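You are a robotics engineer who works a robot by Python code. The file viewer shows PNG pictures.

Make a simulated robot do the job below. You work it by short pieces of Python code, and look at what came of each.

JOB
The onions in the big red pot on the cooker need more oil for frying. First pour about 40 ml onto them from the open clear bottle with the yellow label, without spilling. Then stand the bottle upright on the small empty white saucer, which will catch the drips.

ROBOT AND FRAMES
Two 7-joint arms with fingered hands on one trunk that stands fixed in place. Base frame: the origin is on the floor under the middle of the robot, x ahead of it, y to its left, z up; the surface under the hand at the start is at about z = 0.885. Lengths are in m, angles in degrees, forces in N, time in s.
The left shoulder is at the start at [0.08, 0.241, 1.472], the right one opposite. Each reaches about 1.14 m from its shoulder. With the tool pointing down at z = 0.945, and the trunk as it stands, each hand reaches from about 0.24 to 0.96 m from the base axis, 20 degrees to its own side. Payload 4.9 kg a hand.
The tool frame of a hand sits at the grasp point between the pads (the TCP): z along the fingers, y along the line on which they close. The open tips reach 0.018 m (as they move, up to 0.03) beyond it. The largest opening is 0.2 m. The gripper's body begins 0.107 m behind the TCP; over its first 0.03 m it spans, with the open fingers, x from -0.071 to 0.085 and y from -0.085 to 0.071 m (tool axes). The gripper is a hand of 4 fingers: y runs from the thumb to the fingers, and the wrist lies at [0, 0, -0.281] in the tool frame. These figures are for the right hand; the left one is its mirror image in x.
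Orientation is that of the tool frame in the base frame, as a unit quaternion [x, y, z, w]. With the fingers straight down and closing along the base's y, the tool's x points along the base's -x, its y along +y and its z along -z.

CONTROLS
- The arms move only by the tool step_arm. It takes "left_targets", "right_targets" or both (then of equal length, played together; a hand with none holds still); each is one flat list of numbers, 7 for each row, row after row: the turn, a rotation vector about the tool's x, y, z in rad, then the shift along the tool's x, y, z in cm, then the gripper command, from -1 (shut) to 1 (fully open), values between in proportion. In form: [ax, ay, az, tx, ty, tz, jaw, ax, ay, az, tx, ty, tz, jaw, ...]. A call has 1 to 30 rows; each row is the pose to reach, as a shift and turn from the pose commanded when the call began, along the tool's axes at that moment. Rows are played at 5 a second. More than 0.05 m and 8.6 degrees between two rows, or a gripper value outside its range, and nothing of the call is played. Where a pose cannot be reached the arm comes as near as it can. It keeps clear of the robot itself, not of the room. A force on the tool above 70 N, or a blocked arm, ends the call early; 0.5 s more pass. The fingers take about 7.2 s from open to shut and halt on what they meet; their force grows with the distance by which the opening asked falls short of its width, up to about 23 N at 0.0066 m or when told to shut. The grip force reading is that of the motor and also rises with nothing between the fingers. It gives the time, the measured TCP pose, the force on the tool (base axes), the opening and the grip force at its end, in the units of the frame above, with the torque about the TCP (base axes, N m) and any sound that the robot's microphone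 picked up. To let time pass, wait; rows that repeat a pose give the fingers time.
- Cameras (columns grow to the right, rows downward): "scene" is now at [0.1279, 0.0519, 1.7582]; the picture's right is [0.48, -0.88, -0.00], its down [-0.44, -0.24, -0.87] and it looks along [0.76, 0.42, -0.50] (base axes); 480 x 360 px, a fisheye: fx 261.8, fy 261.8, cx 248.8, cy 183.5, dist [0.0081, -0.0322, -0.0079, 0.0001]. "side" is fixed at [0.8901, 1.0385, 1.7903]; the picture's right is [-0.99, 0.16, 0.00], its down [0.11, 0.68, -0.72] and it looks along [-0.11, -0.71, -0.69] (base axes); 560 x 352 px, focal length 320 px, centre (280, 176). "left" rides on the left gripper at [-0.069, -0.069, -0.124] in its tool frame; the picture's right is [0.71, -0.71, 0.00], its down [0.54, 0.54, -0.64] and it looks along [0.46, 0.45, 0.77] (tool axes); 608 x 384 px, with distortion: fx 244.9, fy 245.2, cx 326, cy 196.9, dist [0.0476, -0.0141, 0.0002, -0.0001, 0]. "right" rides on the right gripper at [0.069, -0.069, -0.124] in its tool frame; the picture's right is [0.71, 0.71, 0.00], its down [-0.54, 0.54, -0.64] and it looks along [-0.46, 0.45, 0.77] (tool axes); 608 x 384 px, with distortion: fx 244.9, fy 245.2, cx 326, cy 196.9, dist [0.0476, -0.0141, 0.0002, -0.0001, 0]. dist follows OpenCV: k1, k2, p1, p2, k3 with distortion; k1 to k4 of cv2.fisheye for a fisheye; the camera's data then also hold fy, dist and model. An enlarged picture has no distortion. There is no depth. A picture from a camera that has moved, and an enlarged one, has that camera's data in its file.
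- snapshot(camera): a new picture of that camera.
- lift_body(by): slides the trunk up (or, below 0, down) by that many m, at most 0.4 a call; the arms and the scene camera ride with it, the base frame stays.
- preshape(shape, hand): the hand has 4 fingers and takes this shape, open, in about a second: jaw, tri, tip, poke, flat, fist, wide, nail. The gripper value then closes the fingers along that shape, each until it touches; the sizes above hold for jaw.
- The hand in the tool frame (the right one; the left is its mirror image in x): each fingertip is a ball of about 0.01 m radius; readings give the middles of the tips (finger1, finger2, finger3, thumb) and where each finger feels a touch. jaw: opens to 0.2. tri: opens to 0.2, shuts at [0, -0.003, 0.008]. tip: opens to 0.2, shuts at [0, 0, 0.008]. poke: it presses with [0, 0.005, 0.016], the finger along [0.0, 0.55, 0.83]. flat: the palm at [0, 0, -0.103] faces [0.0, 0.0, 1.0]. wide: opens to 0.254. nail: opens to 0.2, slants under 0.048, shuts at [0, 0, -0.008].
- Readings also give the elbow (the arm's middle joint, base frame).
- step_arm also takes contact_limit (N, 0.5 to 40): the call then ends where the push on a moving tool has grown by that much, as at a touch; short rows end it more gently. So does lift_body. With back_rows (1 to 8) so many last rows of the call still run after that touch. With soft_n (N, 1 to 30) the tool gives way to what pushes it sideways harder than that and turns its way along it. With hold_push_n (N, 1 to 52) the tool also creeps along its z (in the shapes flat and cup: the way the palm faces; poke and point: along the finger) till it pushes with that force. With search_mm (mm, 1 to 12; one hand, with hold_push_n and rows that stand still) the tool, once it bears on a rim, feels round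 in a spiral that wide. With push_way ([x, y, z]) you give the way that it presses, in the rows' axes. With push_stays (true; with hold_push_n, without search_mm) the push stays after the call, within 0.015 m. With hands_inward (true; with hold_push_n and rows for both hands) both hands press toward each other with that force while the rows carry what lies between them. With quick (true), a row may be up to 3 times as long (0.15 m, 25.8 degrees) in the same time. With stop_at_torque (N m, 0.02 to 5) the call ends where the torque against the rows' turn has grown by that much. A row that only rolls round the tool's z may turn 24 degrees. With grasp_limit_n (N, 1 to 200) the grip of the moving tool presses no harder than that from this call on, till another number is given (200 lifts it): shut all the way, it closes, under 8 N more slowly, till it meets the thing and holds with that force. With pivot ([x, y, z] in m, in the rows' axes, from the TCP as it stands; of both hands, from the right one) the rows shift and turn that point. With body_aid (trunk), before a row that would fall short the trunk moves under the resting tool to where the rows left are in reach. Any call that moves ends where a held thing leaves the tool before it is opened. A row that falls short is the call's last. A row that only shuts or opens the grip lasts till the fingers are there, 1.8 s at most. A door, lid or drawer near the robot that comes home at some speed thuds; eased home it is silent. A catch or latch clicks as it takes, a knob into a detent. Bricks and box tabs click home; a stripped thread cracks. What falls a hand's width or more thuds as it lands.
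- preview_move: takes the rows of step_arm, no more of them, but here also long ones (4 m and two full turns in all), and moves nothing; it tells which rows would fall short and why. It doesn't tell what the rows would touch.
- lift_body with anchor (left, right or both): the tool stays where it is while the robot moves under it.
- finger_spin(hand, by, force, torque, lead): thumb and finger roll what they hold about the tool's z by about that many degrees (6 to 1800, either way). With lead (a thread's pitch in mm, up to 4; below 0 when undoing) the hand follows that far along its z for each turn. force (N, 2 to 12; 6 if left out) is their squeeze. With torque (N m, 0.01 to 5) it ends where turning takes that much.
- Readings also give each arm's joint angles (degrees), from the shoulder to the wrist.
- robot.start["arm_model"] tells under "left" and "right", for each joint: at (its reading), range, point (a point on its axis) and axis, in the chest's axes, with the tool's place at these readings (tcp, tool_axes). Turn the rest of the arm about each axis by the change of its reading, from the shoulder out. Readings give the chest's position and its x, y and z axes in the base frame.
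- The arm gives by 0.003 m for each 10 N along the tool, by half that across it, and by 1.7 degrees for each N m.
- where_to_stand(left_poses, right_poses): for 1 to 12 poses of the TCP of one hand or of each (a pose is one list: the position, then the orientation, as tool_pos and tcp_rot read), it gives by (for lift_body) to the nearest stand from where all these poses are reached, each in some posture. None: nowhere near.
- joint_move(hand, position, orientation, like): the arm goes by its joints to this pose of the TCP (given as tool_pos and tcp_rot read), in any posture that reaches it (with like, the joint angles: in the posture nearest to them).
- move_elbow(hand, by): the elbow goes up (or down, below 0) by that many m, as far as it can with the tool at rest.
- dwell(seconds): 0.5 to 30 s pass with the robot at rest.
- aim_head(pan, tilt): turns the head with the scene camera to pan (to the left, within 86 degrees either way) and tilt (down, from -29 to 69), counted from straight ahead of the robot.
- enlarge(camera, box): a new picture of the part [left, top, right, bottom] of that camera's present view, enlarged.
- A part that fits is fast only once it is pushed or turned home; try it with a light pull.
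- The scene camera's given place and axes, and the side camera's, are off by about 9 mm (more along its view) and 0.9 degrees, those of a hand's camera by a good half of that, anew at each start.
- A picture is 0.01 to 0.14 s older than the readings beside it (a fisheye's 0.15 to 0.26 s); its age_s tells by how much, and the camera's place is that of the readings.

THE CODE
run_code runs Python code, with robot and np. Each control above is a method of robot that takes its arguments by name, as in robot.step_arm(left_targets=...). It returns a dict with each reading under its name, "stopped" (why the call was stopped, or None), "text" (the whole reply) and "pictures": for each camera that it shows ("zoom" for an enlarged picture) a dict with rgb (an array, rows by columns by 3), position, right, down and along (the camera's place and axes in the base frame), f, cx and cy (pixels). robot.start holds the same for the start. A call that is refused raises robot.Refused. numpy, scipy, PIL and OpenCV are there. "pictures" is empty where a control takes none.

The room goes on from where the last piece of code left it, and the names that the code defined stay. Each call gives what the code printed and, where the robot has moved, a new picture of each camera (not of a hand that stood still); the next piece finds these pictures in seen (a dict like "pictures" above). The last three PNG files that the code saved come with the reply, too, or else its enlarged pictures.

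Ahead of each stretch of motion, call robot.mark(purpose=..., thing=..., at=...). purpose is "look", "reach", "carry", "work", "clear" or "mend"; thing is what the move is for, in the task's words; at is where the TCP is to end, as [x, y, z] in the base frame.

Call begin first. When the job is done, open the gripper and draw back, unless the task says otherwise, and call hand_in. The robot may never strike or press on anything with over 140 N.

Request:
begin()

```text
The code runs in /workdir/runs/start0.
time_s: 0.0
left_tool_pos: [0.6424, 0.5266, 1.445]
left_tcp_rot: [0.0, 1.0, 0.0, 0.0]
left_wrist_force: [0.6, -0.1, 0.1]
left_torque: [0.0, 0.03, 0.03]
left_gripper_width: 0.2
left_grasp_force: 0.0
left_shape: jaw
left_fingertips: [[-0.1105, 0.0003, 0.0081], [-0.0002, 0.11, 0.0086], [0.11, 0.0004, 0.0073], [-0.0004, -0.1104, 0.0077]]
left_joint angles: [71.5, 105.8, -73.6, 88.7, -74.1, 105.9, -68.2]
left_elbow: [0.2513, 0.6347, 1.6041]
right_tool_pos: [0.7417, -0.0896, 1.3647]
right_tcp_rot: [0.0, 1.0, -0.001, -0.001]
right_wrist_force: [-0.2, -1.1, 0.3]
right_torque: [0.03, 0.0, 0.01]
right_gripper_width: 0.1997
right_grasp_force: 0.1
right_shape: jaw
right_fingertips: [[0.1084, -0.0006, 0.0083], [0.0, 0.1087, 0.0083], [-0.109, 0.0001, 0.0084], [0.0002, -0.1105, 0.0077]]
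right_joint angles: [24.1, 88.1, -64.1, 84.2, 84.9, -115.4, -31.6]
right_elbow: [0.5039, -0.3878, 1.4736]
trunk travel left (down, up): [-0.49, 0.35]
chest position: [0.0074, 0.0023, 1.4708]
chest axes: [[1.0, 0.0, -0.005], [0.0, 1.0, -0.0016], [0.005, 0.0016, 1.0]]
head pan, tilt: [28.8, 29.6]
at 0 s; pictures: scene, right, left, side
```

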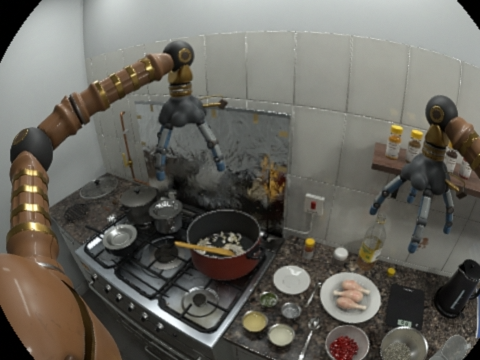

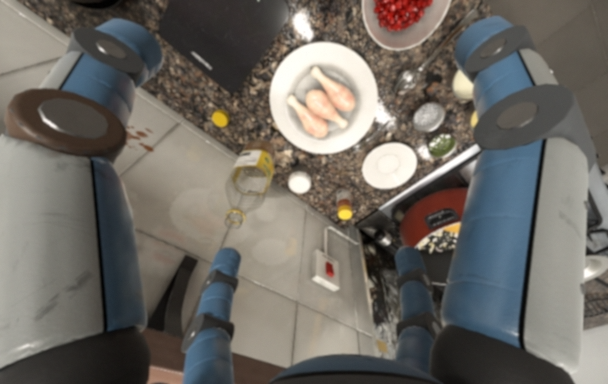

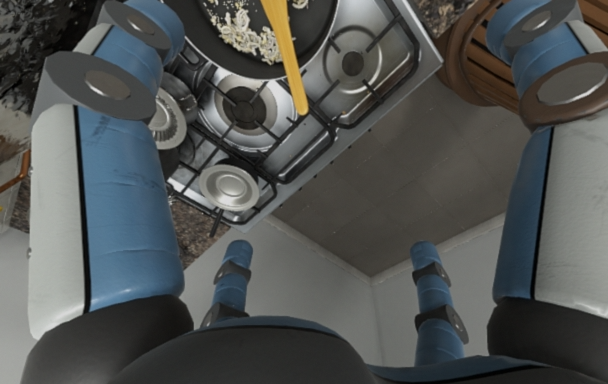

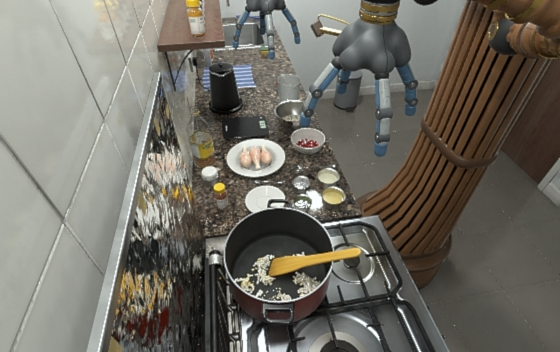

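```python
import json
from PIL import Image
print(robot.start.keys())
print(robot.start["arm_model"])
for k,p in robot.start["pictures"].items():
    print(k, {a:(b if a!='rgb' else b.shape) for a,b in p.items()})
z1=robot.enlarge(camera="scene", box=[320,200,420,290])
z2=robot.enlarge(camera="side", box=[165,85,245,175])
z3=robot.enlarge(camera="right", box=[195,130,315,245])
for z in (z1,z2,z3):
    p=z["pictures"]["zoom"]; print({a:(b if a!='rgb' else b.shape) for a,b in p.items()})
```

```text
dict_keys(['stopped', 'text', 'time_s', 'left_tool_pos', 'left_tcp_rot', 'left_wrist_force', 'left_torque', 'left_gripper_width', 'left_grasp_force', 'left_shape', 'left_fingertips', 'left_joint angles', 'left_elbow', 'right_tool_pos', 'right_tcp_rot', 'right_wrist_force', 'right_torque', 'right_gripper_width', 'right_grasp_force', 'right_shape', 'right_fingertips', 'right_joint angles', 'right_elbow', 'trunk travel left (down, up)', 'chest position', 'chest axes', 'head pan, tilt', 'pictures', 'arm_model'])
{'left': {'at': [71.48, 105.78, -73.64, 88.72, -74.1, 105.89, -68.22], 'range': [[-107.0, 107.0], [-66.0, 124.0], [-147.0, 147.0], [2.0, 147.0], [-164.0, 164.0], [-115.0, 115.0], [-172.0, 172.0]], 'point': [[0.0721, 0.2384, 0.1112], [0.0727, 0.2385, 0.0009], [0.1135, 0.3609, 0.0378], [0.2453, 0.6308, 0.1353], [0.3748, 0.6216, 0.1835], [0.6248, 0.5213, 0.2623], [0.6254, 0.5215, 0.1923]], 'axis': [[-0.005, -0.0016, 1.0], [0.9482, -0.3176, 0.0042], [-0.3042, -0.912, -0.275], [0.3546, 0.1595, -0.9213], [-0.8907, 0.3574, -0.2809], [0.3707, 0.9287, 0.0061], [-0.0092, -0.0029, 1.0]], 'slides': [False, False, False, False, False, False, False], 'tcp': [0.6274, 0.5221, -0.0184], 'tool_axes': [[-1.0, -0.0003, -0.0092], [-0.0003, 1.0, 0.0029], [0.0092, 0.0029, -1.0]]}, 'right': {'at':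 [24.12, 88.12, -64.12, 84.18, 84.9, -115.42, -31.57], 'range': [[-107.0, 107.0], [-66.0, 124.0], [-147.0, 147.0], [2.0, 147.0], [-164.0, 164.0], [-115.0, 115.0], [-172.0, 172.0]], 'point': [[0.0721, -0.2435, 0.1104], [0.0727, -0.2433, 0.0001], [0.1951, -0.2981, -0.0038], [0.4964, -0.3923, 0.0053], [0.5943, -0.3109, 0.0597], [0.726, -0.0951, 0.1816], [0.7266, -0.095, 0.1116]], 'axis': [[0.005, 0.0016, -1.0], [-0.4087, -0.9127, -0.0035], [0.9123, -0.4084, -0.029], [-0.1559, -0.412, 0.8978], [0.4692, 0.7689, 0.4343], [0.8519, -0.5236, 0.0067], [0.0086, 0.0013, -1.0]], 'slides': [False, False, False, False, False, False, False], 'tcp': [0.7285, -0.0947, -0.0991], 'tool_axes': [[-1.0, 0.0002, -0.0086], [0.0001, 1.0, 0.0013], [0.0086, 0.0013, -1.0]]}}
scene {'position': array([0.1279, 0.0519, 1.7582]), 'right': array([ 0.4822, -0.8761, -0.001 ]), 'down': array([-0.4368, -0.2395, -0.8671]), 'along': array([ 0.7594,  0.4185, -0.4982]), 'f': 261.8, 'cx': 248.8, 'cy': 183.5, 'fy': 261.8, 'dist': array([ 0.0081, -0.0322, -0.0079,  0.0001]), 'model': 'fisheye', 'age_s': 0.219, 'rgb': (360, 480, 3)}
right {'position': array([ 0.6717, -0.159 ,  1.4899]), 'right': array([-0.707 ,  0.7072, -0.0019]), 'down': array([0.5419, 0.5434, 0.6412]), 'along': array([ 0.4545,  0.4523, -0.7674]), 'f': 244.9, 'cx': 326.0, 'cy': 196.9, 'fy': 245.2, 'dist': array([ 0.0476, -0.0141,  0.0002, -0.0001,  0.    ]), 'model': 'radial', 'age_s': 0.031, 'rgb': (384, 608, 3)}
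left {'position': array([0.711 , 0.4576, 1.5691]), 'right': array([-0.7068, -0.7074,  0.001 ]), 'down': array([-0.5411,  0.5416,  0.6433]), 'along': array([-0.4556,  0.4542, -0.7656]), 'f': 244.9, 'cx': 326.0, 'cy': 196.9, 'fy': 245.2, 'dist': array([ 0.0476, -0.0141,  0.0002, -0.0001,  0.    ]), 'model': 'radial', 'age_s': 0.025, 'rgb': (384, 608, 3)}
side {'position': array([0.8901, 1.0385, 1.7903]), 'right': array([-0.9875,  0.1576,  0.    ]), 'down': array([ 0.1091,  0.6837, -0.7215]), 'along': array([-0.1137, -0.7125, -0.6924]), 'f': 320.5, 'cx': 280.0, 'cy': 176.0, 'age_s': 0.036, 'rgb': (352, 560, 3)}
{'position': array([0.1279, 0.0519, 1.7582]), 'right': array([ 0.4822, -0.8761, -0.001 ]), 'down': array([-0.4368, -0.2395, -0.8671]), 'along': array([ 0.7594,  0.4185, -0.4982]), 'f': 864.3, 'cx': -241.5, 'cy': -12.4, 'age_s': 0.219, 'rgb': (480, 480, 3)}
{'position': array([0.8901, 1.0385, 1.7903]), 'right': array([-0.9875,  0.1576,  0.    ]), 'down': array([ 0.1091,  0.6837, -0.7215]), 'along': array([-0.1137, -0.7125, -0.6924]), 'f': 1253.6, 'cx': 573.3, 'cy': 355.9, 'age_s': 0.036, 'rgb': (352, 560, 3)}
{'position': array([ 0.6717, -0.159 ,  1.4899]), 'right': array([-0.707 ,  0.7072, -0.0019]), 'down': array([0.5419, 0.5434, 0.6412]), 'along': array([ 0.4545,  0.4523, -0.7674]), 'f': 821.0, 'cx': 539.1, 'cy': 223.2, 'age_s': 0.031, 'rgb': (384, 608, 3)}
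at 0 s; pictures: 002_zoom.png, 003_zoom.png, 004_zoom.png
```

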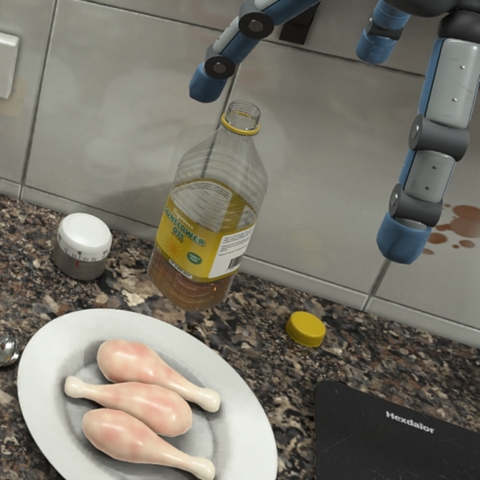

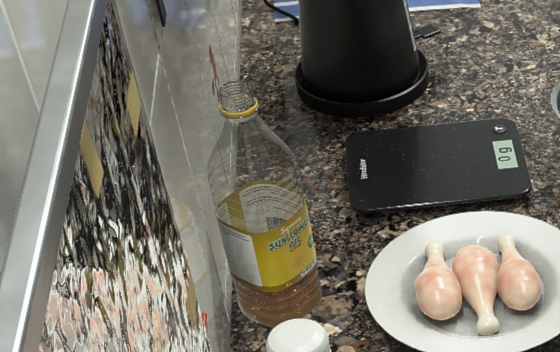

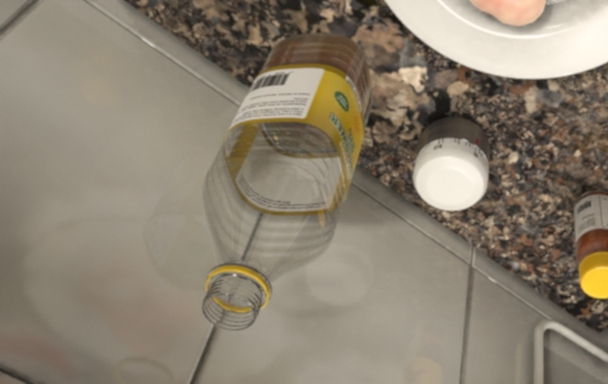

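```python
import cv2
from scipy.spatial.transform import Rotation as Rot
def ray(p,u,v):
    f=p['f']; fy=p.get('fy',f)
    K=np.array([[f,0,p['cx']],[0,fy,p['cy']],[0,0,1.]])
    pt=np.array([[[u,v]]],float)
    if p.get('model')=='fisheye': x,y=cv2.fisheye.undistortPoints(pt,K,np.array(p['dist']))[0,0]
    elif p.get('model')=='radial': x,y=cv2.undistortPoints(pt,K,np.array(p['dist']))[0,0]
    else: x,y=(u-p['cx'])/f,(v-p['cy'])/fy
    d=x*np.array(p['right'])+y*np.array(p['down'])+np.array(p['along'])
    return np.array(p['position']),d/np.linalg.norm(d)
def onz(p,u,v,z):
    o,d=ray(p,u,v); return o+d*(z-o[2])/d[2]
def tri(*obs):
    A=np.zeros((3,3));b=np.zeros(3);rs=[]
    for p,u,v in obs:
        o,d=ray(p,u,v);M=np.eye(3)-np.outer(d,d);A+=M;b+=M@o;rs.append((o,M))
    X=np.linalg.solve(A,b)
    return X,[round(float(np.linalg.norm(M@(X-o))),4) for o,M in rs]
def proj(p,X):
    X=np.atleast_2d(X)-np.array(p['position'])
    c=np.stack([X@np.array(p['right']),X@np.array(p['down']),X@np.array(p['along'])],1)
    f=p['f']; fy=p.get('fy',f)
    K=np.array([[f,0,p['cx']],[0,fy,p['cy']],[0,0,1.]])
    if p.get('model')=='fisheye': return cv2.fisheye.projectPoints(c[None],np.zeros(3),np.zeros(3),K,np.array(p['dist']))[0][0]
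    if p.get('model')=='radial': return cv2.projectPoints(c,np.zeros(3),np.zeros(3),K,np.array(p['dist']))[0][:,0]
    return np.stack([f*c[:,0]/c[:,2]+p['cx'],fy*c[:,1]/c[:,2]+p['cy']],1)
def zoom(cam,box): return robot.enlarge(camera=cam,box=box)["pictures"]["zoom"]
def show(p,name,s=2,grid=50,pts=None):
    im=cv2.resize(np.ascontiguousarray(p['rgb']),None,fx=s,fy=s,interpolation=cv2.INTER_CUBIC)
    h,w=p['rgb'].shape[:2]
    if grid:
        for x in range(0,w,grid):
            cv2.putText(im,str(x),(int(x*s)+2,12),0,0.4,(0,255,255),1)
            for y in range(0,h,grid): cv2.drawMarker(im,(int(x*s),int(y*s)),(0,255,255),cv2.MARKER_CROSS,7,1)
        for y in range(grid,h,grid): cv2.putText(im,str(y),(2,int(y*s)-2),0,0.4,(0,255,255),1)
    if pts is not None:
        for q in proj(p,pts):
            if np.all(np.abs(q)<5000): cv2.circle(im,(int(round(q[0]*s)),int(round(q[1]*s))),1,(255,0,255),-1)
    Image.fromarray(im).save(name)
np.set_printoptions(precision=4,suppress=True,linewidth=160)
S0=robot.start["pictures"]
b1=zoom("scene",[345,210,403,268]); b2=zoom("side",[165,100,245,172]); b3=zoom("right",[205,138,295,232])
show(b1,'b1.png');show(b2,'b2.png');show(b3,'b3.png')
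```

```text
at 0 s; pictures: b1.png, b2.png, b3.png
```

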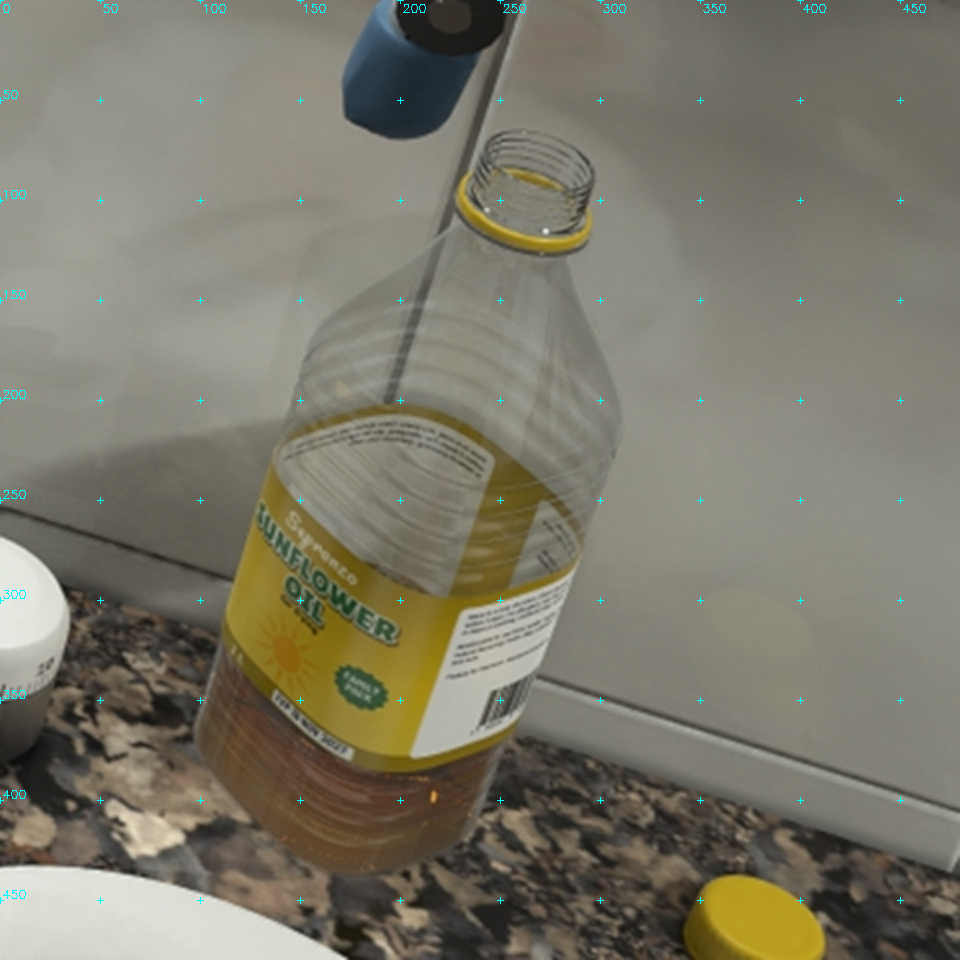

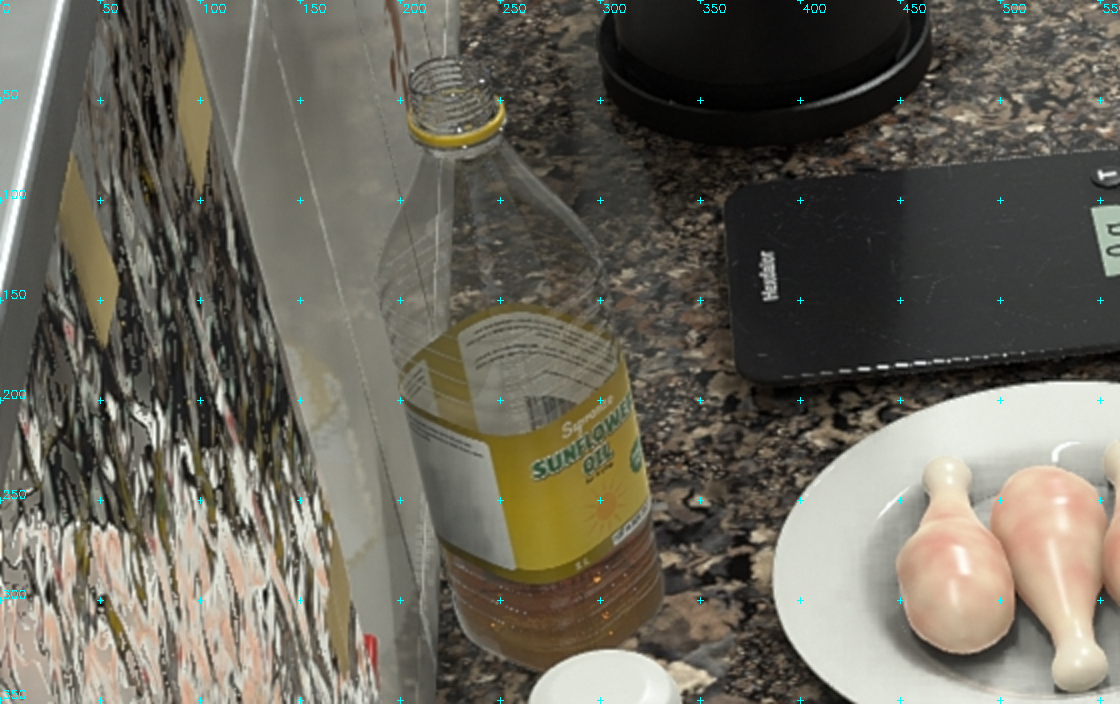

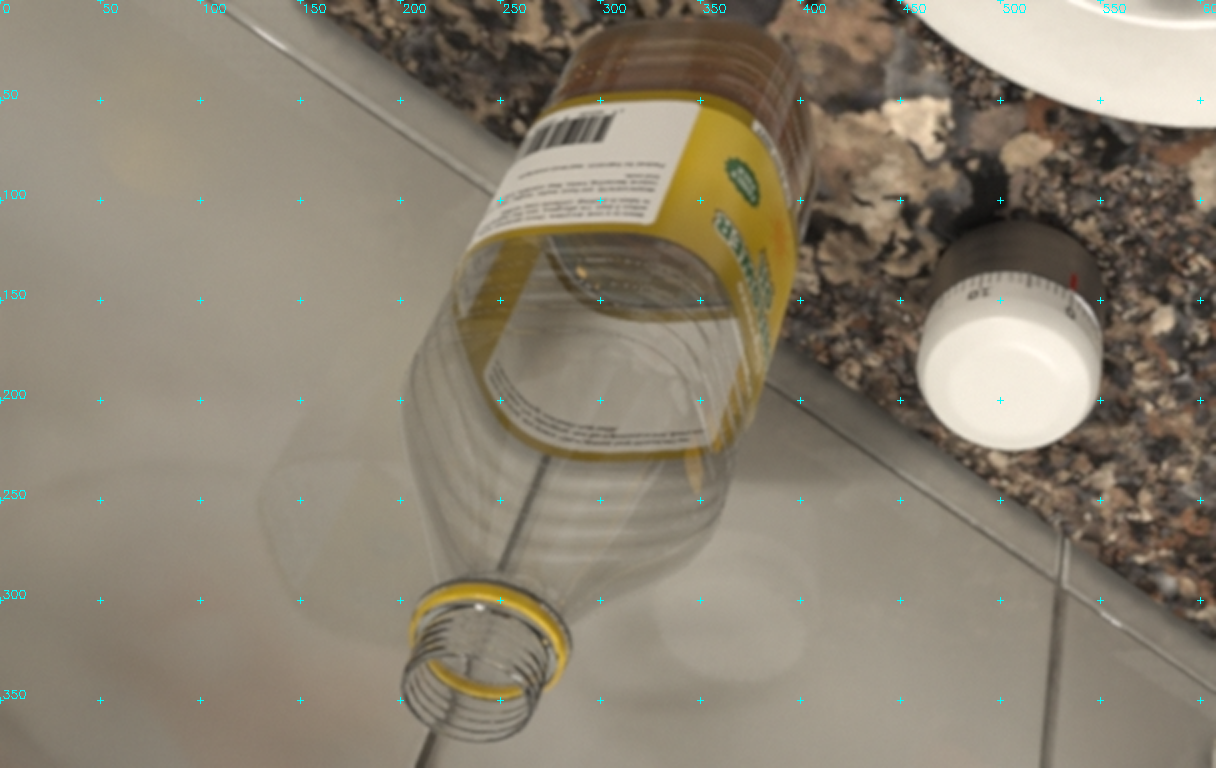

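```python
print('mouth',tri((b1,269,81),(b2,224,41),(b3,234,347)))
print('ring',tri((b1,262.5,105),(b2,228,58),(b3,245,320)))
c1=zoom("scene",[235,215,405,350]); c2=zoom("side",[180,105,360,225]); c3=zoom("right",[195,30,475,235])
show(c1,'b1.png');show(c2,'b2.png');show(c3,'b3.png')
```

```text
mouth (array([ 1.0498, -0.0438,  1.153 ]), [0.0143, 0.0119, 0.003])
ring (array([ 1.0489, -0.0446,  1.136 ]), [0.0136, 0.0105, 0.0037])
at 0 s; pictures: b1.png, b2.png, b3.png
```

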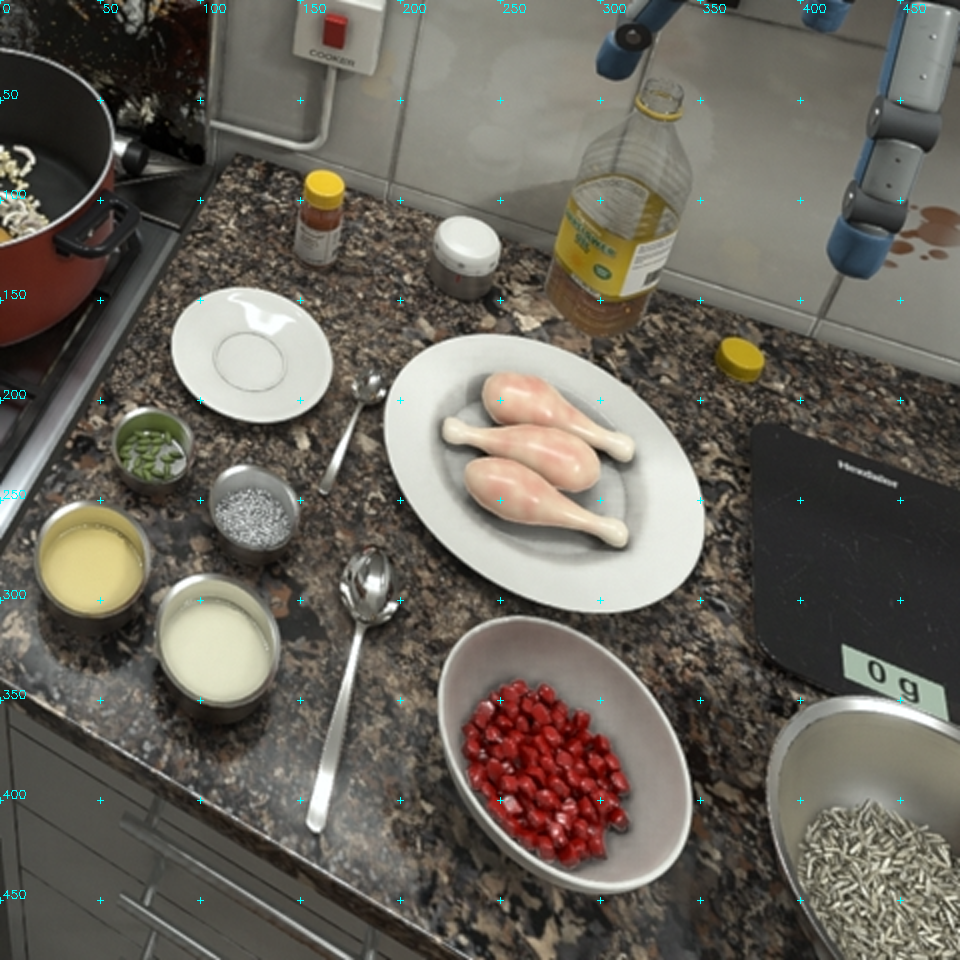

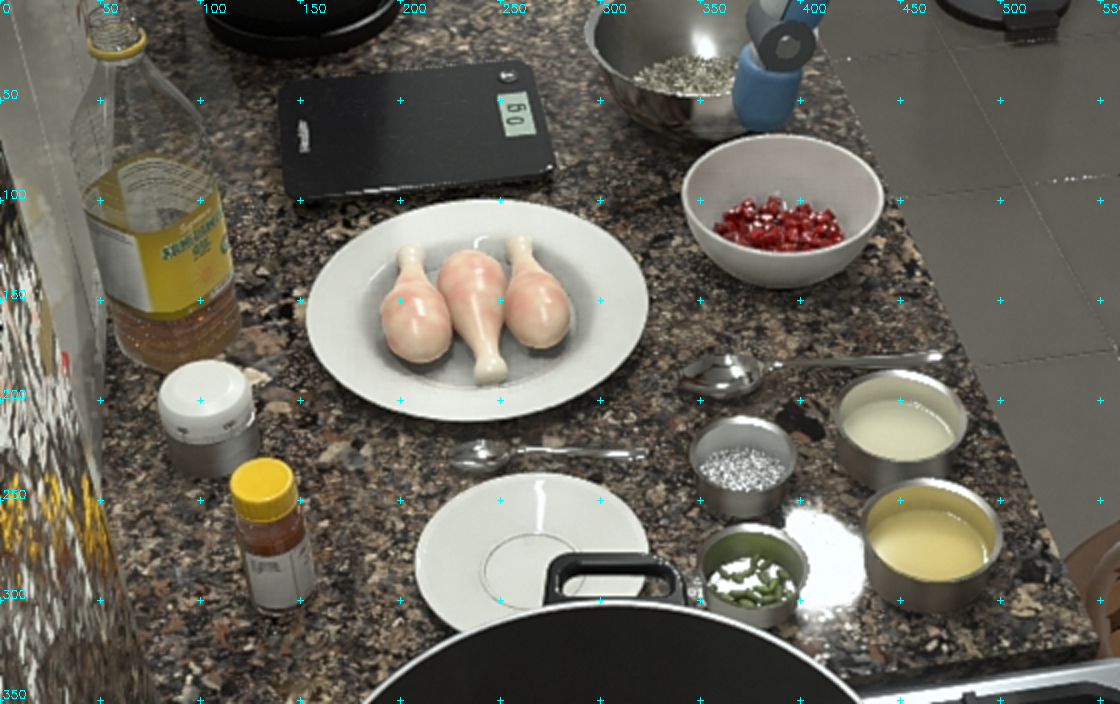

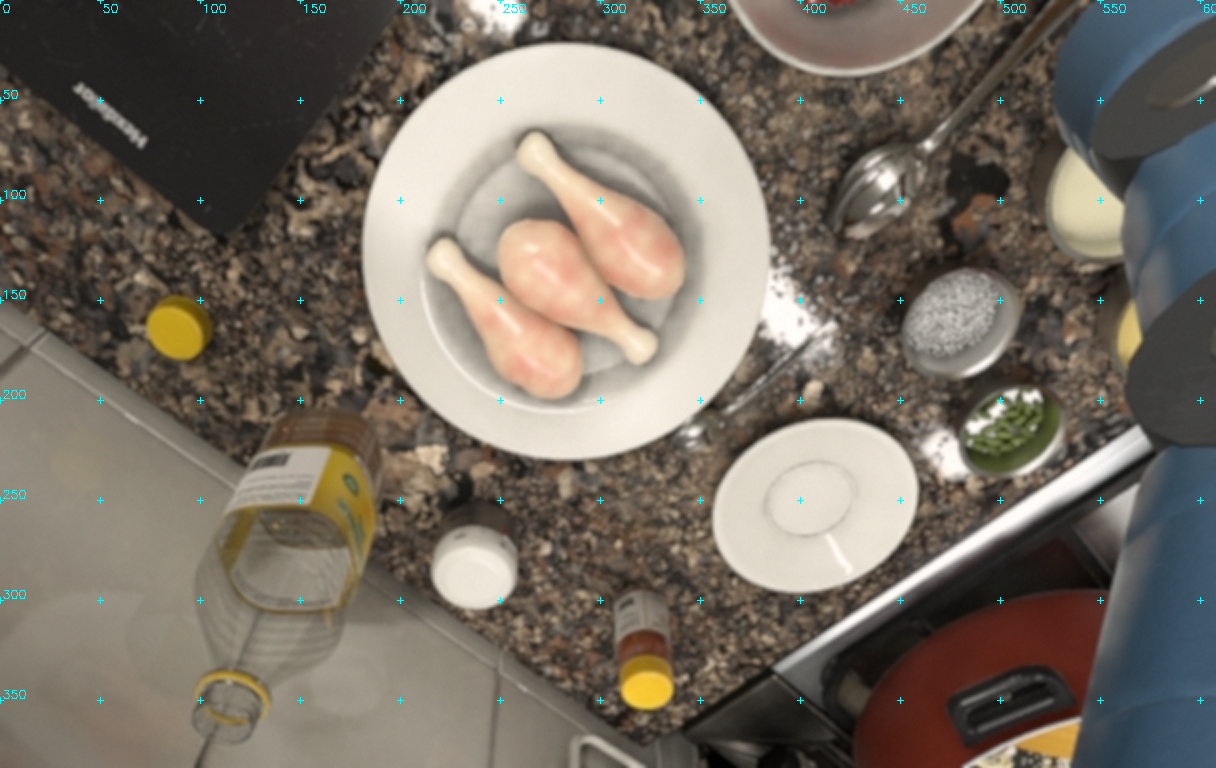

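```python
d1=zoom("scene",[165,190,280,305]); d2=zoom("side",[200,190,400,335]); d3=zoom("left",[170,0,450,180])
show(d1,'b1.png');show(d2,'b2.png');show(d3,'b3.png')
```

```text
at 0 s; pictures: b1.png, b2.png, b3.png
```

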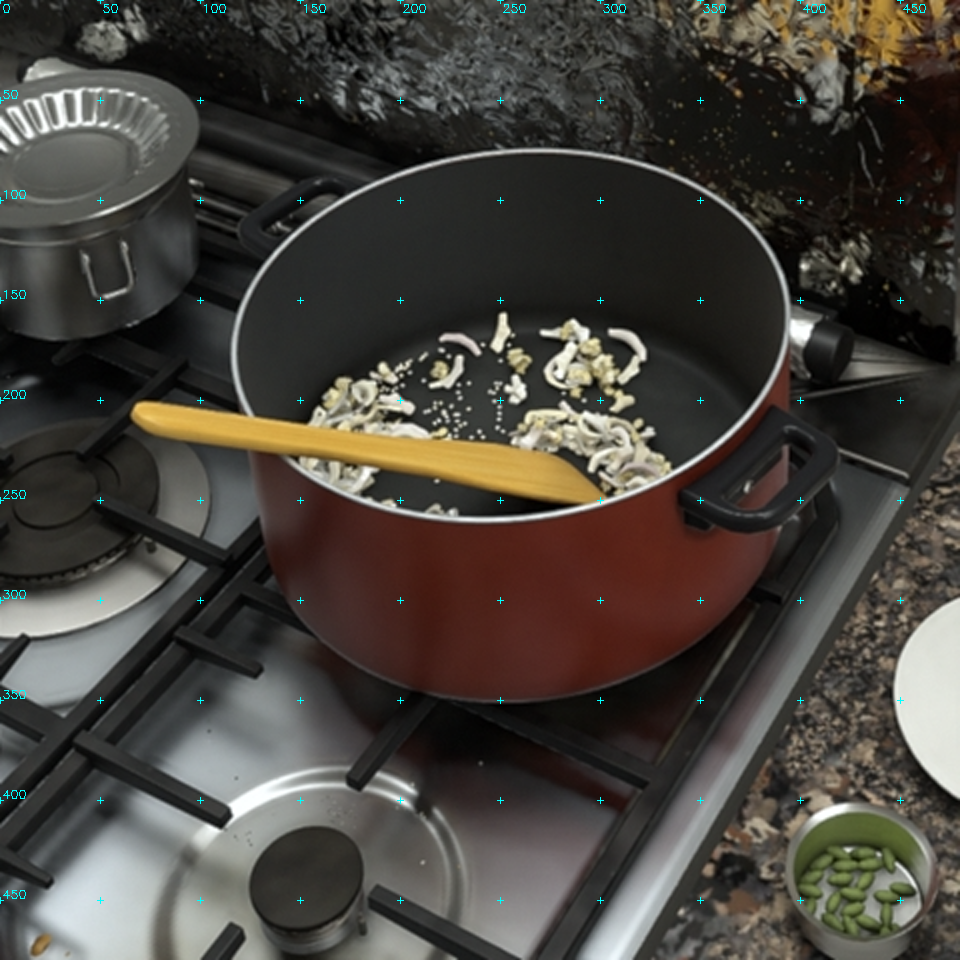

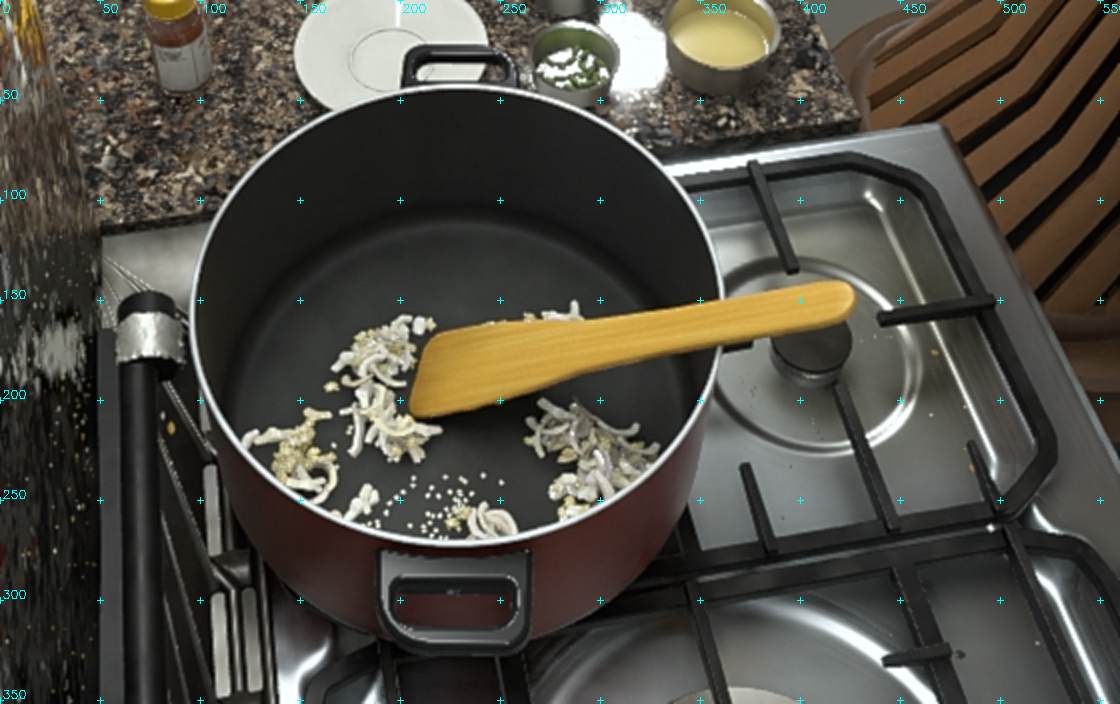

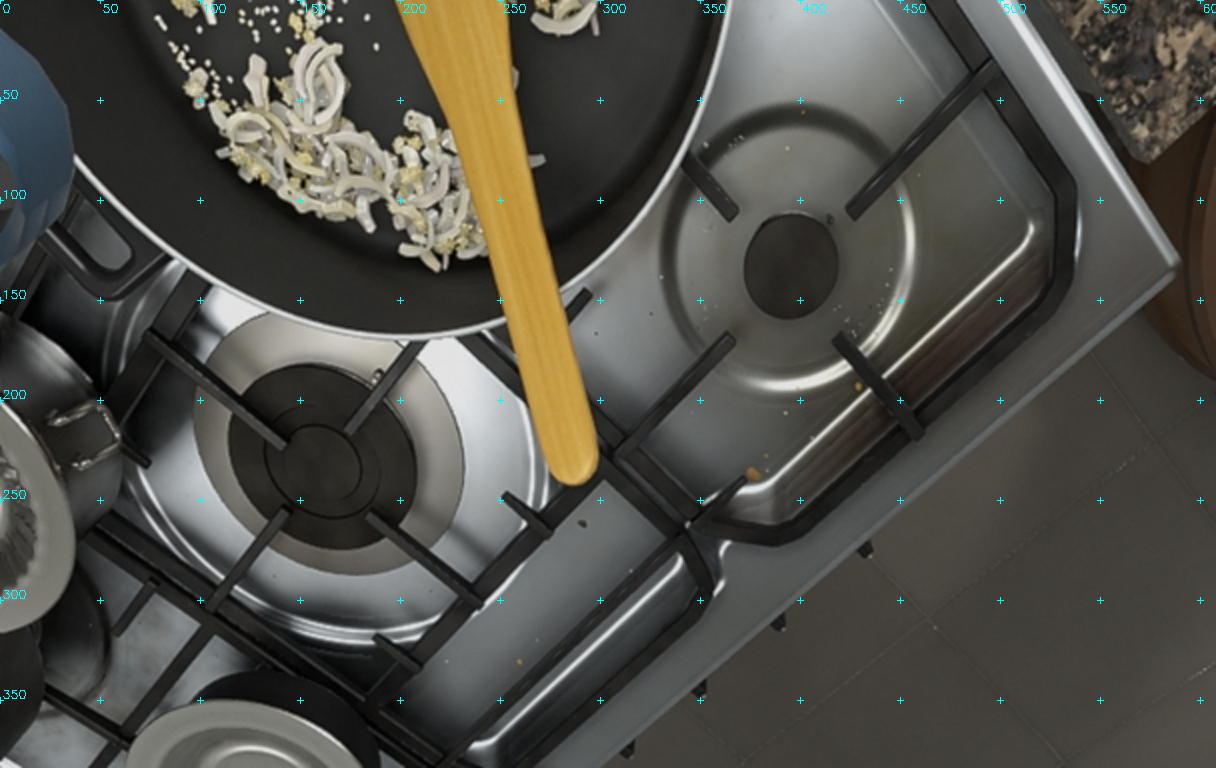

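```python
e1=zoom("scene",[355,115,480,260]); e2=zoom("side",[150,0,320,105]); e3=zoom("side",[280,70,440,170]); e4=zoom("scene",[145,115,235,205])
show(e1,'b1.png');show(e2,'b2.png');show(e3,'b3.png')
```

```text
at 0 s; pictures: b1.png, b2.png, b3.png
```

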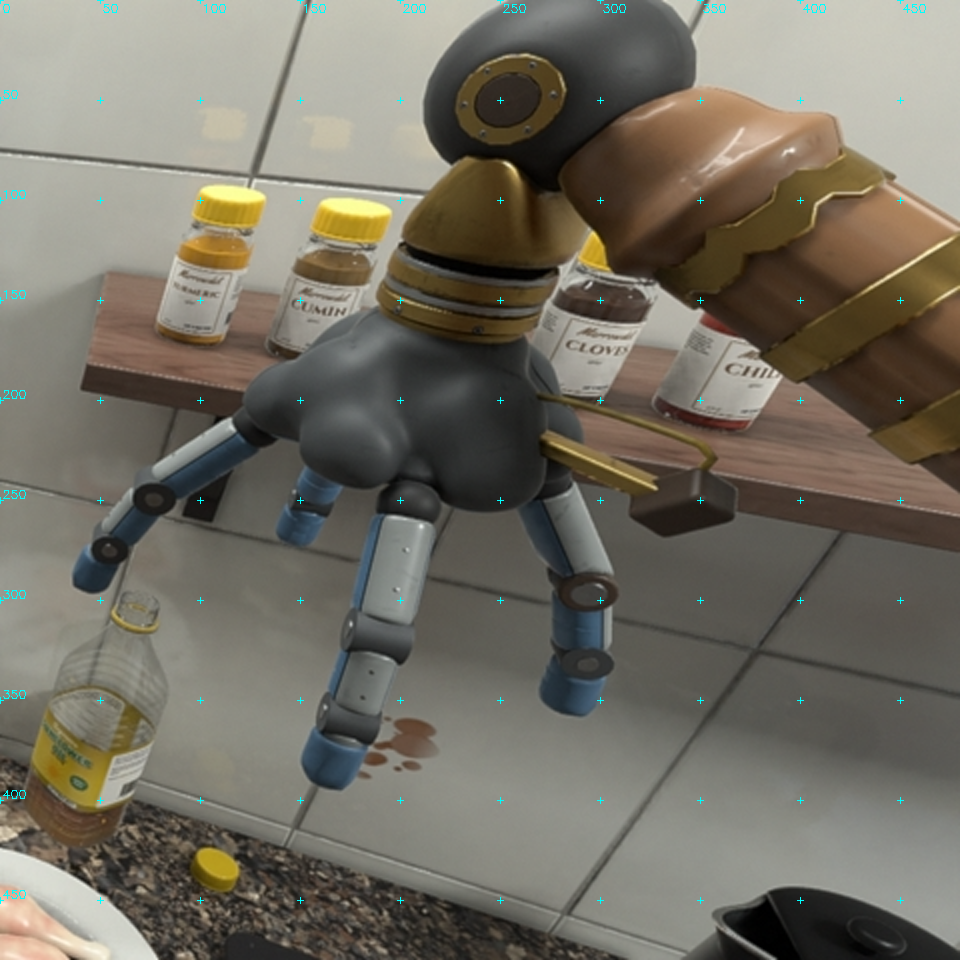

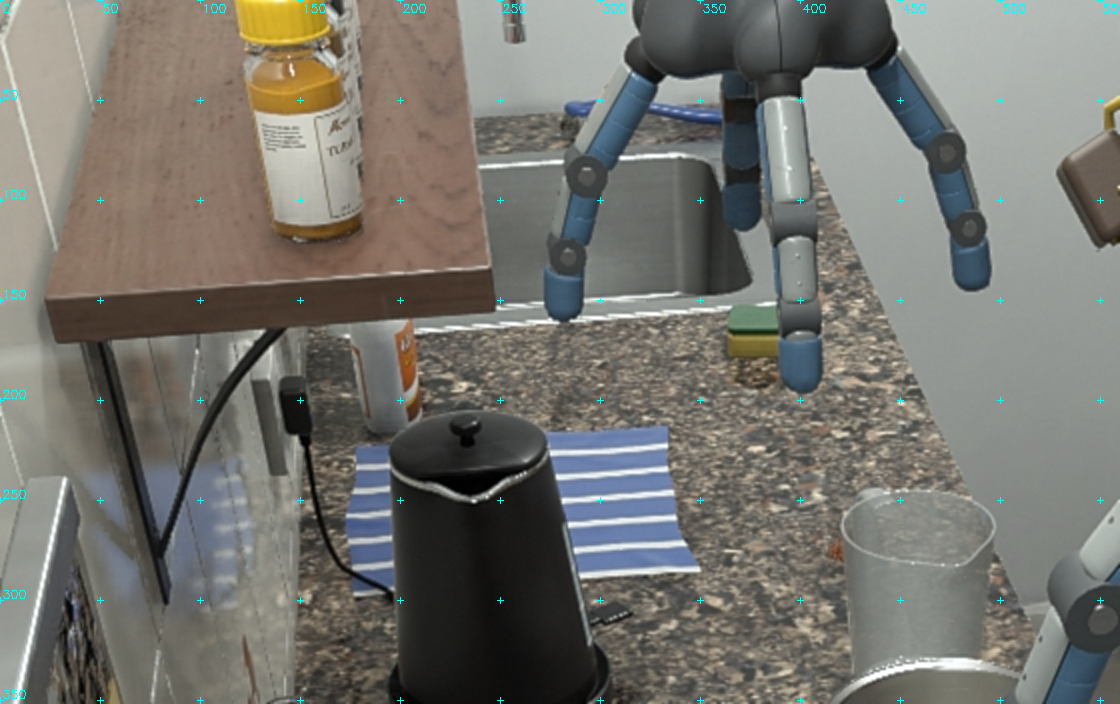

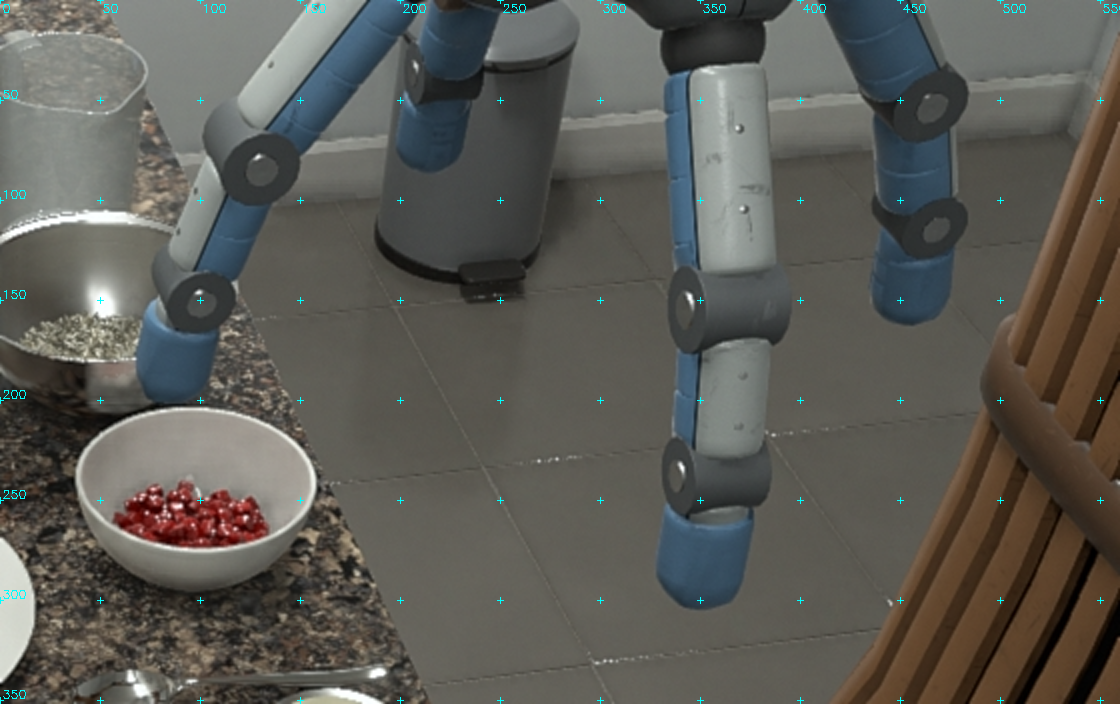

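```python
from scipy.optimize import least_squares
st=robot.start
def tipsW(r,h):
    R=Rot.from_quat(r[h+'_tcp_rot']); return np.array(r[h+'_tool_pos'])+R.apply(np.array(r[h+'_fingertips']))
TR=tipsW(st,'right');TL=tipsW(st,'left');print(TR,TL)
for p,n in ((b1,'scene'),(c1,'scene'),(d1,'scene'),(e1,'scene'),(e4,'scene'),(b2,'side'),(c2,'side'),(d2,'side'),(e2,'side'),(e3,'side'),(b3,'right'),(c3,'right'),(d3,'left')): p['cam']=n
OBS={
'mouth':[(b1,538,162),(b2,448,82),(b3,468,694)],
'ring':[(b1,525,210),(b2,456,116),(b3,490,640)],
'saucer':[(c1,249.5,361),(c2,533,571),(c3,808,498)],
'jar':[(c1,324,182),(c2,262,480),(c3,647,690)],
'timer':[(c1,468,233),(c2,204,385),(c3,474,579)],
'kA':[(c1,622,447),(c2,411,256),(c3,443,256)],
'kB':[(c1,455,431),(c2,490,370),(c3,641,347)],
'kC':[(c1,615,533),(c2,519,246),(c3,534,148)],
'cap':[(c1,741,354),(c3,176,331)],
'hex':[(c1,868,474),(c2,304,136),(c3,110,116)],
'green':[(c1,153,445),(c2,753,566),(c3,1012,432)],
'seeds':[(c1,254,508),(c2,743,454),(c3,962,324)],
'burner':[(d1,307,877),(d2,811,340),(d3,791,266)],
'g1':[(d1,377,893),(d2,793,268),(d3,852,212)],
'g2':[(d1,226,812),(d2,838,388),(d3,730,338)],
'g3':[(d1,236,927),(d2,881,315),(d3,838,338)],
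'g4':[(d1,355,778),(d2,751,342),(d3,733,215)],
'spat':[(d1,133,412),(d2,855,297),(d3,576,486)],
'shelfc':[(e1,86,366),(e2,491,267)],
'shelfw':[(e1,106,272),(e2,47,298)],
}
KN=[(e1,330,762,TR[0]),(e1,92,573,TR[1]),(e1,298,527,TR[2]),(e1,570,690,TR[3]),
    (e2,971,272,TR[0]),(e2,800,372,TR[1]),(e2,563,302,TR[2]),(e2,742,213,TR[3]),
    (e3,173,370,TL[0]),(e3,702,567,TL[1]),(e3,911,287,TL[2]),(e3,428,143,TL[3])]
CAMS=['scene','side','right','left']
def corr(p,c):
    M=np.stack([p['right'],p['down'],p['along']],1); U,_,Vt=np.linalg.svd(M); M=U@Vt
    M2=M@Rot.from_rotvec(c[:3]).as_matrix()
    q=dict(p); q['position']=np.array(p['position'])+M@c[3:]; q['right'],q['down'],q['along']=M2.T
    return q
def BA():
    names=list(OBS)
    X0=np.array([tri(*[(p,u/2-.25,v/2-.25) for p,u,v in OBS[n]])[0] for n in names])
    def res(x):
        C={n:x[6*i:6*i+6] for i,n in enumerate(CAMS)}; X=x[24:].reshape(-1,3); r=[]
        for n in CAMS:
            s=1 if n in('scene','side') else .6
            r+=list(C[n][:3]/(np.radians(.6)*s))+list(C[n][3:]/(.007*s))
        def e(p,u,v,P,s):
            q=corr(p,C[p['cam']]); o,d=ray(q,u/2-.25,v/2-.25); w=P-o; return list((w-d*(w@d))/s)
        for n,P in zip(names,X):
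            for p,u,v in OBS[n]: r+=e(p,u,v,P,.001)
        for p,u,v,P in KN: r+=e(p,u,v,P,.002)
        return np.array(r)
    s=least_squares(res,np.r_[np.zeros(24),X0.ravel()],loss='soft_l1')
    C={n:s.x[6*i:6*i+6] for i,n in enumerate(CAMS)}
    return C,dict(zip(names,s.x[24:].reshape(-1,3))),s
CC,PTS,s=BA()
for n in CAMS: print(n,np.degrees(CC[n][:3]),CC[n][3:])
def cp(p,cam=None): return corr(p,CC[cam or p['cam']])
for n in PTS: print(n,PTS[n],tri(*[(cp(p),u/2-.25,v/2-.25) for p,u,v in OBS[n]])[1])
print(s.fun[-36:].reshape(-1,3)*2)
```

```text
[[ 0.6333 -0.0902  1.3566]
 [ 0.7417  0.0191  1.3562]
 [ 0.8507 -0.0895  1.3561]
 [ 0.7415 -0.2001  1.3572]] [[0.7529 0.5269 1.4369]
 [0.6426 0.6366 1.4364]
 [0.5324 0.527  1.4377]
 [0.6428 0.4162 1.4373]]
scene [-0.483   0.0604  1.0096] [0.003  0.005  0.0286]
side [0.5331 0.5241 0.5062] [0.0011 0.001  0.0019]
right [-0.0488  0.1084  0.3   ] [ 0.0069 -0.0065  0.0019]
left [-0.0782 -0.2768 -0.2441] [-0.0006 -0.0005  0.001 ]
mouth [ 1.0296 -0.0422  1.1549] [0.0006, 0.0009, 0.0003]
ring [ 1.0286 -0.0428  1.1383] [0.0003, 0.0004, 0.0003]
saucer [0.8059 0.2322 0.8915] [0.0007, 0.0003, 0.0006]
jar [0.9649 0.2193 0.9889] [0.0002, 0.0003, 0.0003]
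timer [1.0038 0.0805 0.9474] [0.001, 0.0003, 0.0009]
kA [ 0.8539 -0.0776  0.9121] [0.0007, 0.0005, 0.0003]
kB [0.8105 0.0505 0.9047] [0.0011, 0.0003, 0.0011]
kC [ 0.7727 -0.0788  0.91  ] [0.0006, 0.0002, 0.0006]
cap [ 1.0156 -0.1681  0.901 ] [0.0, 0.0]
hex [ 0.9259 -0.2572  0.9062] [0.0007, 0.0005, 0.0011]
green [0.6714 0.2719 0.9144] [0.0003, 0.0004, 0.0003]
seeds [0.6562 0.1773 0.9185] [0.0006, 0.001, 0.0007]
burner [0.5646 0.517  0.8809] [0.0006, 0.0008, 0.0008]
g1 [0.5649 0.4732 0.8995] [0.0003, 0.0002, 0.0004]
g2 [0.5653 0.5646 0.8994] [0.0001, 0.0003, 0.0004]
g3 [0.5202 0.5197 0.9012] [0.0004, 0.0004, 0.0006]
g4 [0.6099 0.5211 0.8977] [0.0011, 0.0011, 0.0007]
spat [0.6116 0.6234 1.0994] [0.0007, 0.0007, 0.0007]
shelfc [0.8863 0.0489 1.4255] [0.0009, 0.0009]
shelfw [1.0817 0.0498 1.4254] [0.0002, 0.0002]
[[-0.1063  1.0343 -0.544 ]
 [-0.6887 -0.303  -1.0367]
 [-0.7157  0.7526 -1.6128]
 [-0.8444  0.594  -1.7236]
 [ 1.4048 -0.2306 -0.2341]
 [-0.0118 -0.3432  0.8116]
 [-0.4255 -0.198   0.553 ]
 [-0.1406 -0.2495  0.7633]
 [ 0.7634 -0.8705  0.9643]
 [ 0.483   0.0841 -0.4353]
 [-0.1467  0.6695 -0.83  ]
 [-0.1612 -0.4792  0.9588]]
at 0 s; pictures: none, as the robot has not moved
```

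```python
def P2(p,u,v,z): return onz(cp(p),u/2-.25,v/2-.25,z)
rim=[(d1,233,355),(d1,545,150),(d1,788,310),(d1,480,520),(d1,350,193),(d1,700,457),(d1,340,492),(d1,700,189),
     (d2,192,310),(d2,460,86),(d2,722,295),(d2,460,542),(d2,280,136),(d2,650,471),
     (d3,400,336),(d3,76,157),(d3,724,20),(d3,600,262)]
def rr(x): return [np.linalg.norm(P2(p,u,v,x[2])[:2]-x[:2])-x[3] for p,u,v in rim]
s=least_squares(rr,[.8,.5,1.05,.15]); POT=s.x; print('pot',POT,s.fun)
sa=[(c1,172,340),(c1,240,288),(c1,332,365),(c1,265,422),(c2,416,560),(c2,535,473),(c2,647,548),(c3,713,520),(c3,835,418),(c3,918,490),(c3,800,591)]
s=least_squares(lambda x:[np.linalg.norm(P2(p,u,v,x[2])[:2]-x[:2])-x[3] for p,u,v in sa],[.8,.23,.9,.07]); SAU=s.x; print('saucer rim',SAU,s.fun)
print('well',[np.linalg.norm(P2(p,u,v,.8915)[:2]-PTS['saucer'][:2]) for p,u,v in [(c1,213,360),(c1,286,362),(c1,250,332),(c1,250,391),(c3,765,503),(c3,851,493)]])
top=[(b1,274,462),(b1,300,430),(b1,350,411),(b1,400,405),(b1,450,415),(b1,500,443),(b1,550,487),(b1,583,545),(b1,540,581),(b1,490,592),(b1,440,595),(b1,400,582),(b1,350,553),(b1,300,510),
     (b2,399,380),(b2,430,338),(b2,470,313),(b2,520,304),(b2,570,313),(b2,620,357),(b2,590,395),(b2,540,424),(b2,490,435),(b2,440,422),
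     (b3,600,232),(b3,540,234),(b3,490,241),(b3,455,300),(b3,480,392),(b3,530,446),(b3,600,462),(b3,680,458),(b3,742,415),(b3,745,350),(b3,720,282),(b3,670,239)]
def se_r(q,a,b,n,yaw):
    c,s_=np.cos(yaw),np.sin(yaw); x=c*q[0]+s_*q[1]; y=-s_*q[0]+c*q[1]
    k=(abs(x/a)**n+abs(y/b)**n)**(1/n); return np.hypot(x,y)*(1-1/k)
s=least_squares(lambda x:[se_r(P2(p,u,v,x[2])[:2]-x[:2],*x[3:]) for p,u,v in top],[1.029,-.042,1.02,.04,.04,3,-.4]); print(s.x,np.degrees(s.x[6]),s.fun*1000); SEC=s.x
print('wall foot',P2(b1,100,592,.885),P2(b1,900,862,.885),P2(b3,400,55,.885),P2(b3,1100,565,.885))
print('label bottom', [ (lambda o,d:(o+d*t))(*ray(cp(b1),400/2,771/2)) for t in (1.15,1.16,1.17,1.18)])
print('onions',[P2(d2,u,v,.912) for u,v in [(380,360),(390,425),(290,455),(590,450),(490,520),(415,410),(432,337)]])
```

```text
pot [0.807  0.5425 1.0416 0.149 ] [ 0.001  -0.0013 -0.0006  0.0003  0.002   0.0001  0.0007 -0.0023 -0.0007 -0.0003 -0.0003 -0.0001  0.0046  0.0001 -0.0007 -0.     -0.0021 -0.0003]
saucer rim [0.8055 0.2328 0.9071 0.0739] [-0.0008 -0.0005 -0.0001  0.0004 -0.0001 -0.     -0.0011 -0.0004  0.0006  0.0007  0.0012]
well [np.float64(0.034671792603587), np.float64(0.03327006874623192), np.float64(0.03365920754758928), np.float64(0.032154554018681974), np.float64(0.03228178013146414), np.float64(0.031103746023272944)]
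[ 1.029  -0.0426  1.0197  0.0409  0.0408  2.7152 -0.7661] -43.89233131270653 [ 0.7434 -1.6011 -0.9468 -0.7082 -0.1771  0.052  -0.1476  0.5696  0.4536 -0.4096  0.6452 -0.0296  0.582   1.8664 -0.7164  0.5741  1.3311 -0.0014  1.1828
  0.2428 -0.255  -0.9911  0.9292  1.3342 -1.2861 -1.4457 -0.1449 -1.2536 -0.6238  1.128   0.9361  0.3922 -1.5002 -0.8635 -0.5624  0.7237]
wall foot [1.085  0.0407 0.885 ] [ 1.081  -0.2142  0.885 ] [ 1.0803 -0.125   0.885 ] [1.0857 0.1929 0.885 ]
label bottom [array([ 0.9772, -0.0545,  0.9502]), array([ 0.9844, -0.0555,  0.9433]), array([ 0.9916, -0.0565,  0.9365]), array([ 0.9988, -0.0575,  0.9296])]
onions [array([0.8504, 0.5029, 0.912 ]), array([0.8502, 0.5487, 0.912 ]), array([0.9126, 0.558 , 0.912 ]), array([0.7329, 0.5858, 0.912 ]), array([0.8008, 0.6189, 0.912 ]), array([0.8336, 0.5413, 0.912 ]), array([0.8152, 0.492 , 0.912 ])]
at 0 s; pictures: none, as the robot has not moved
```

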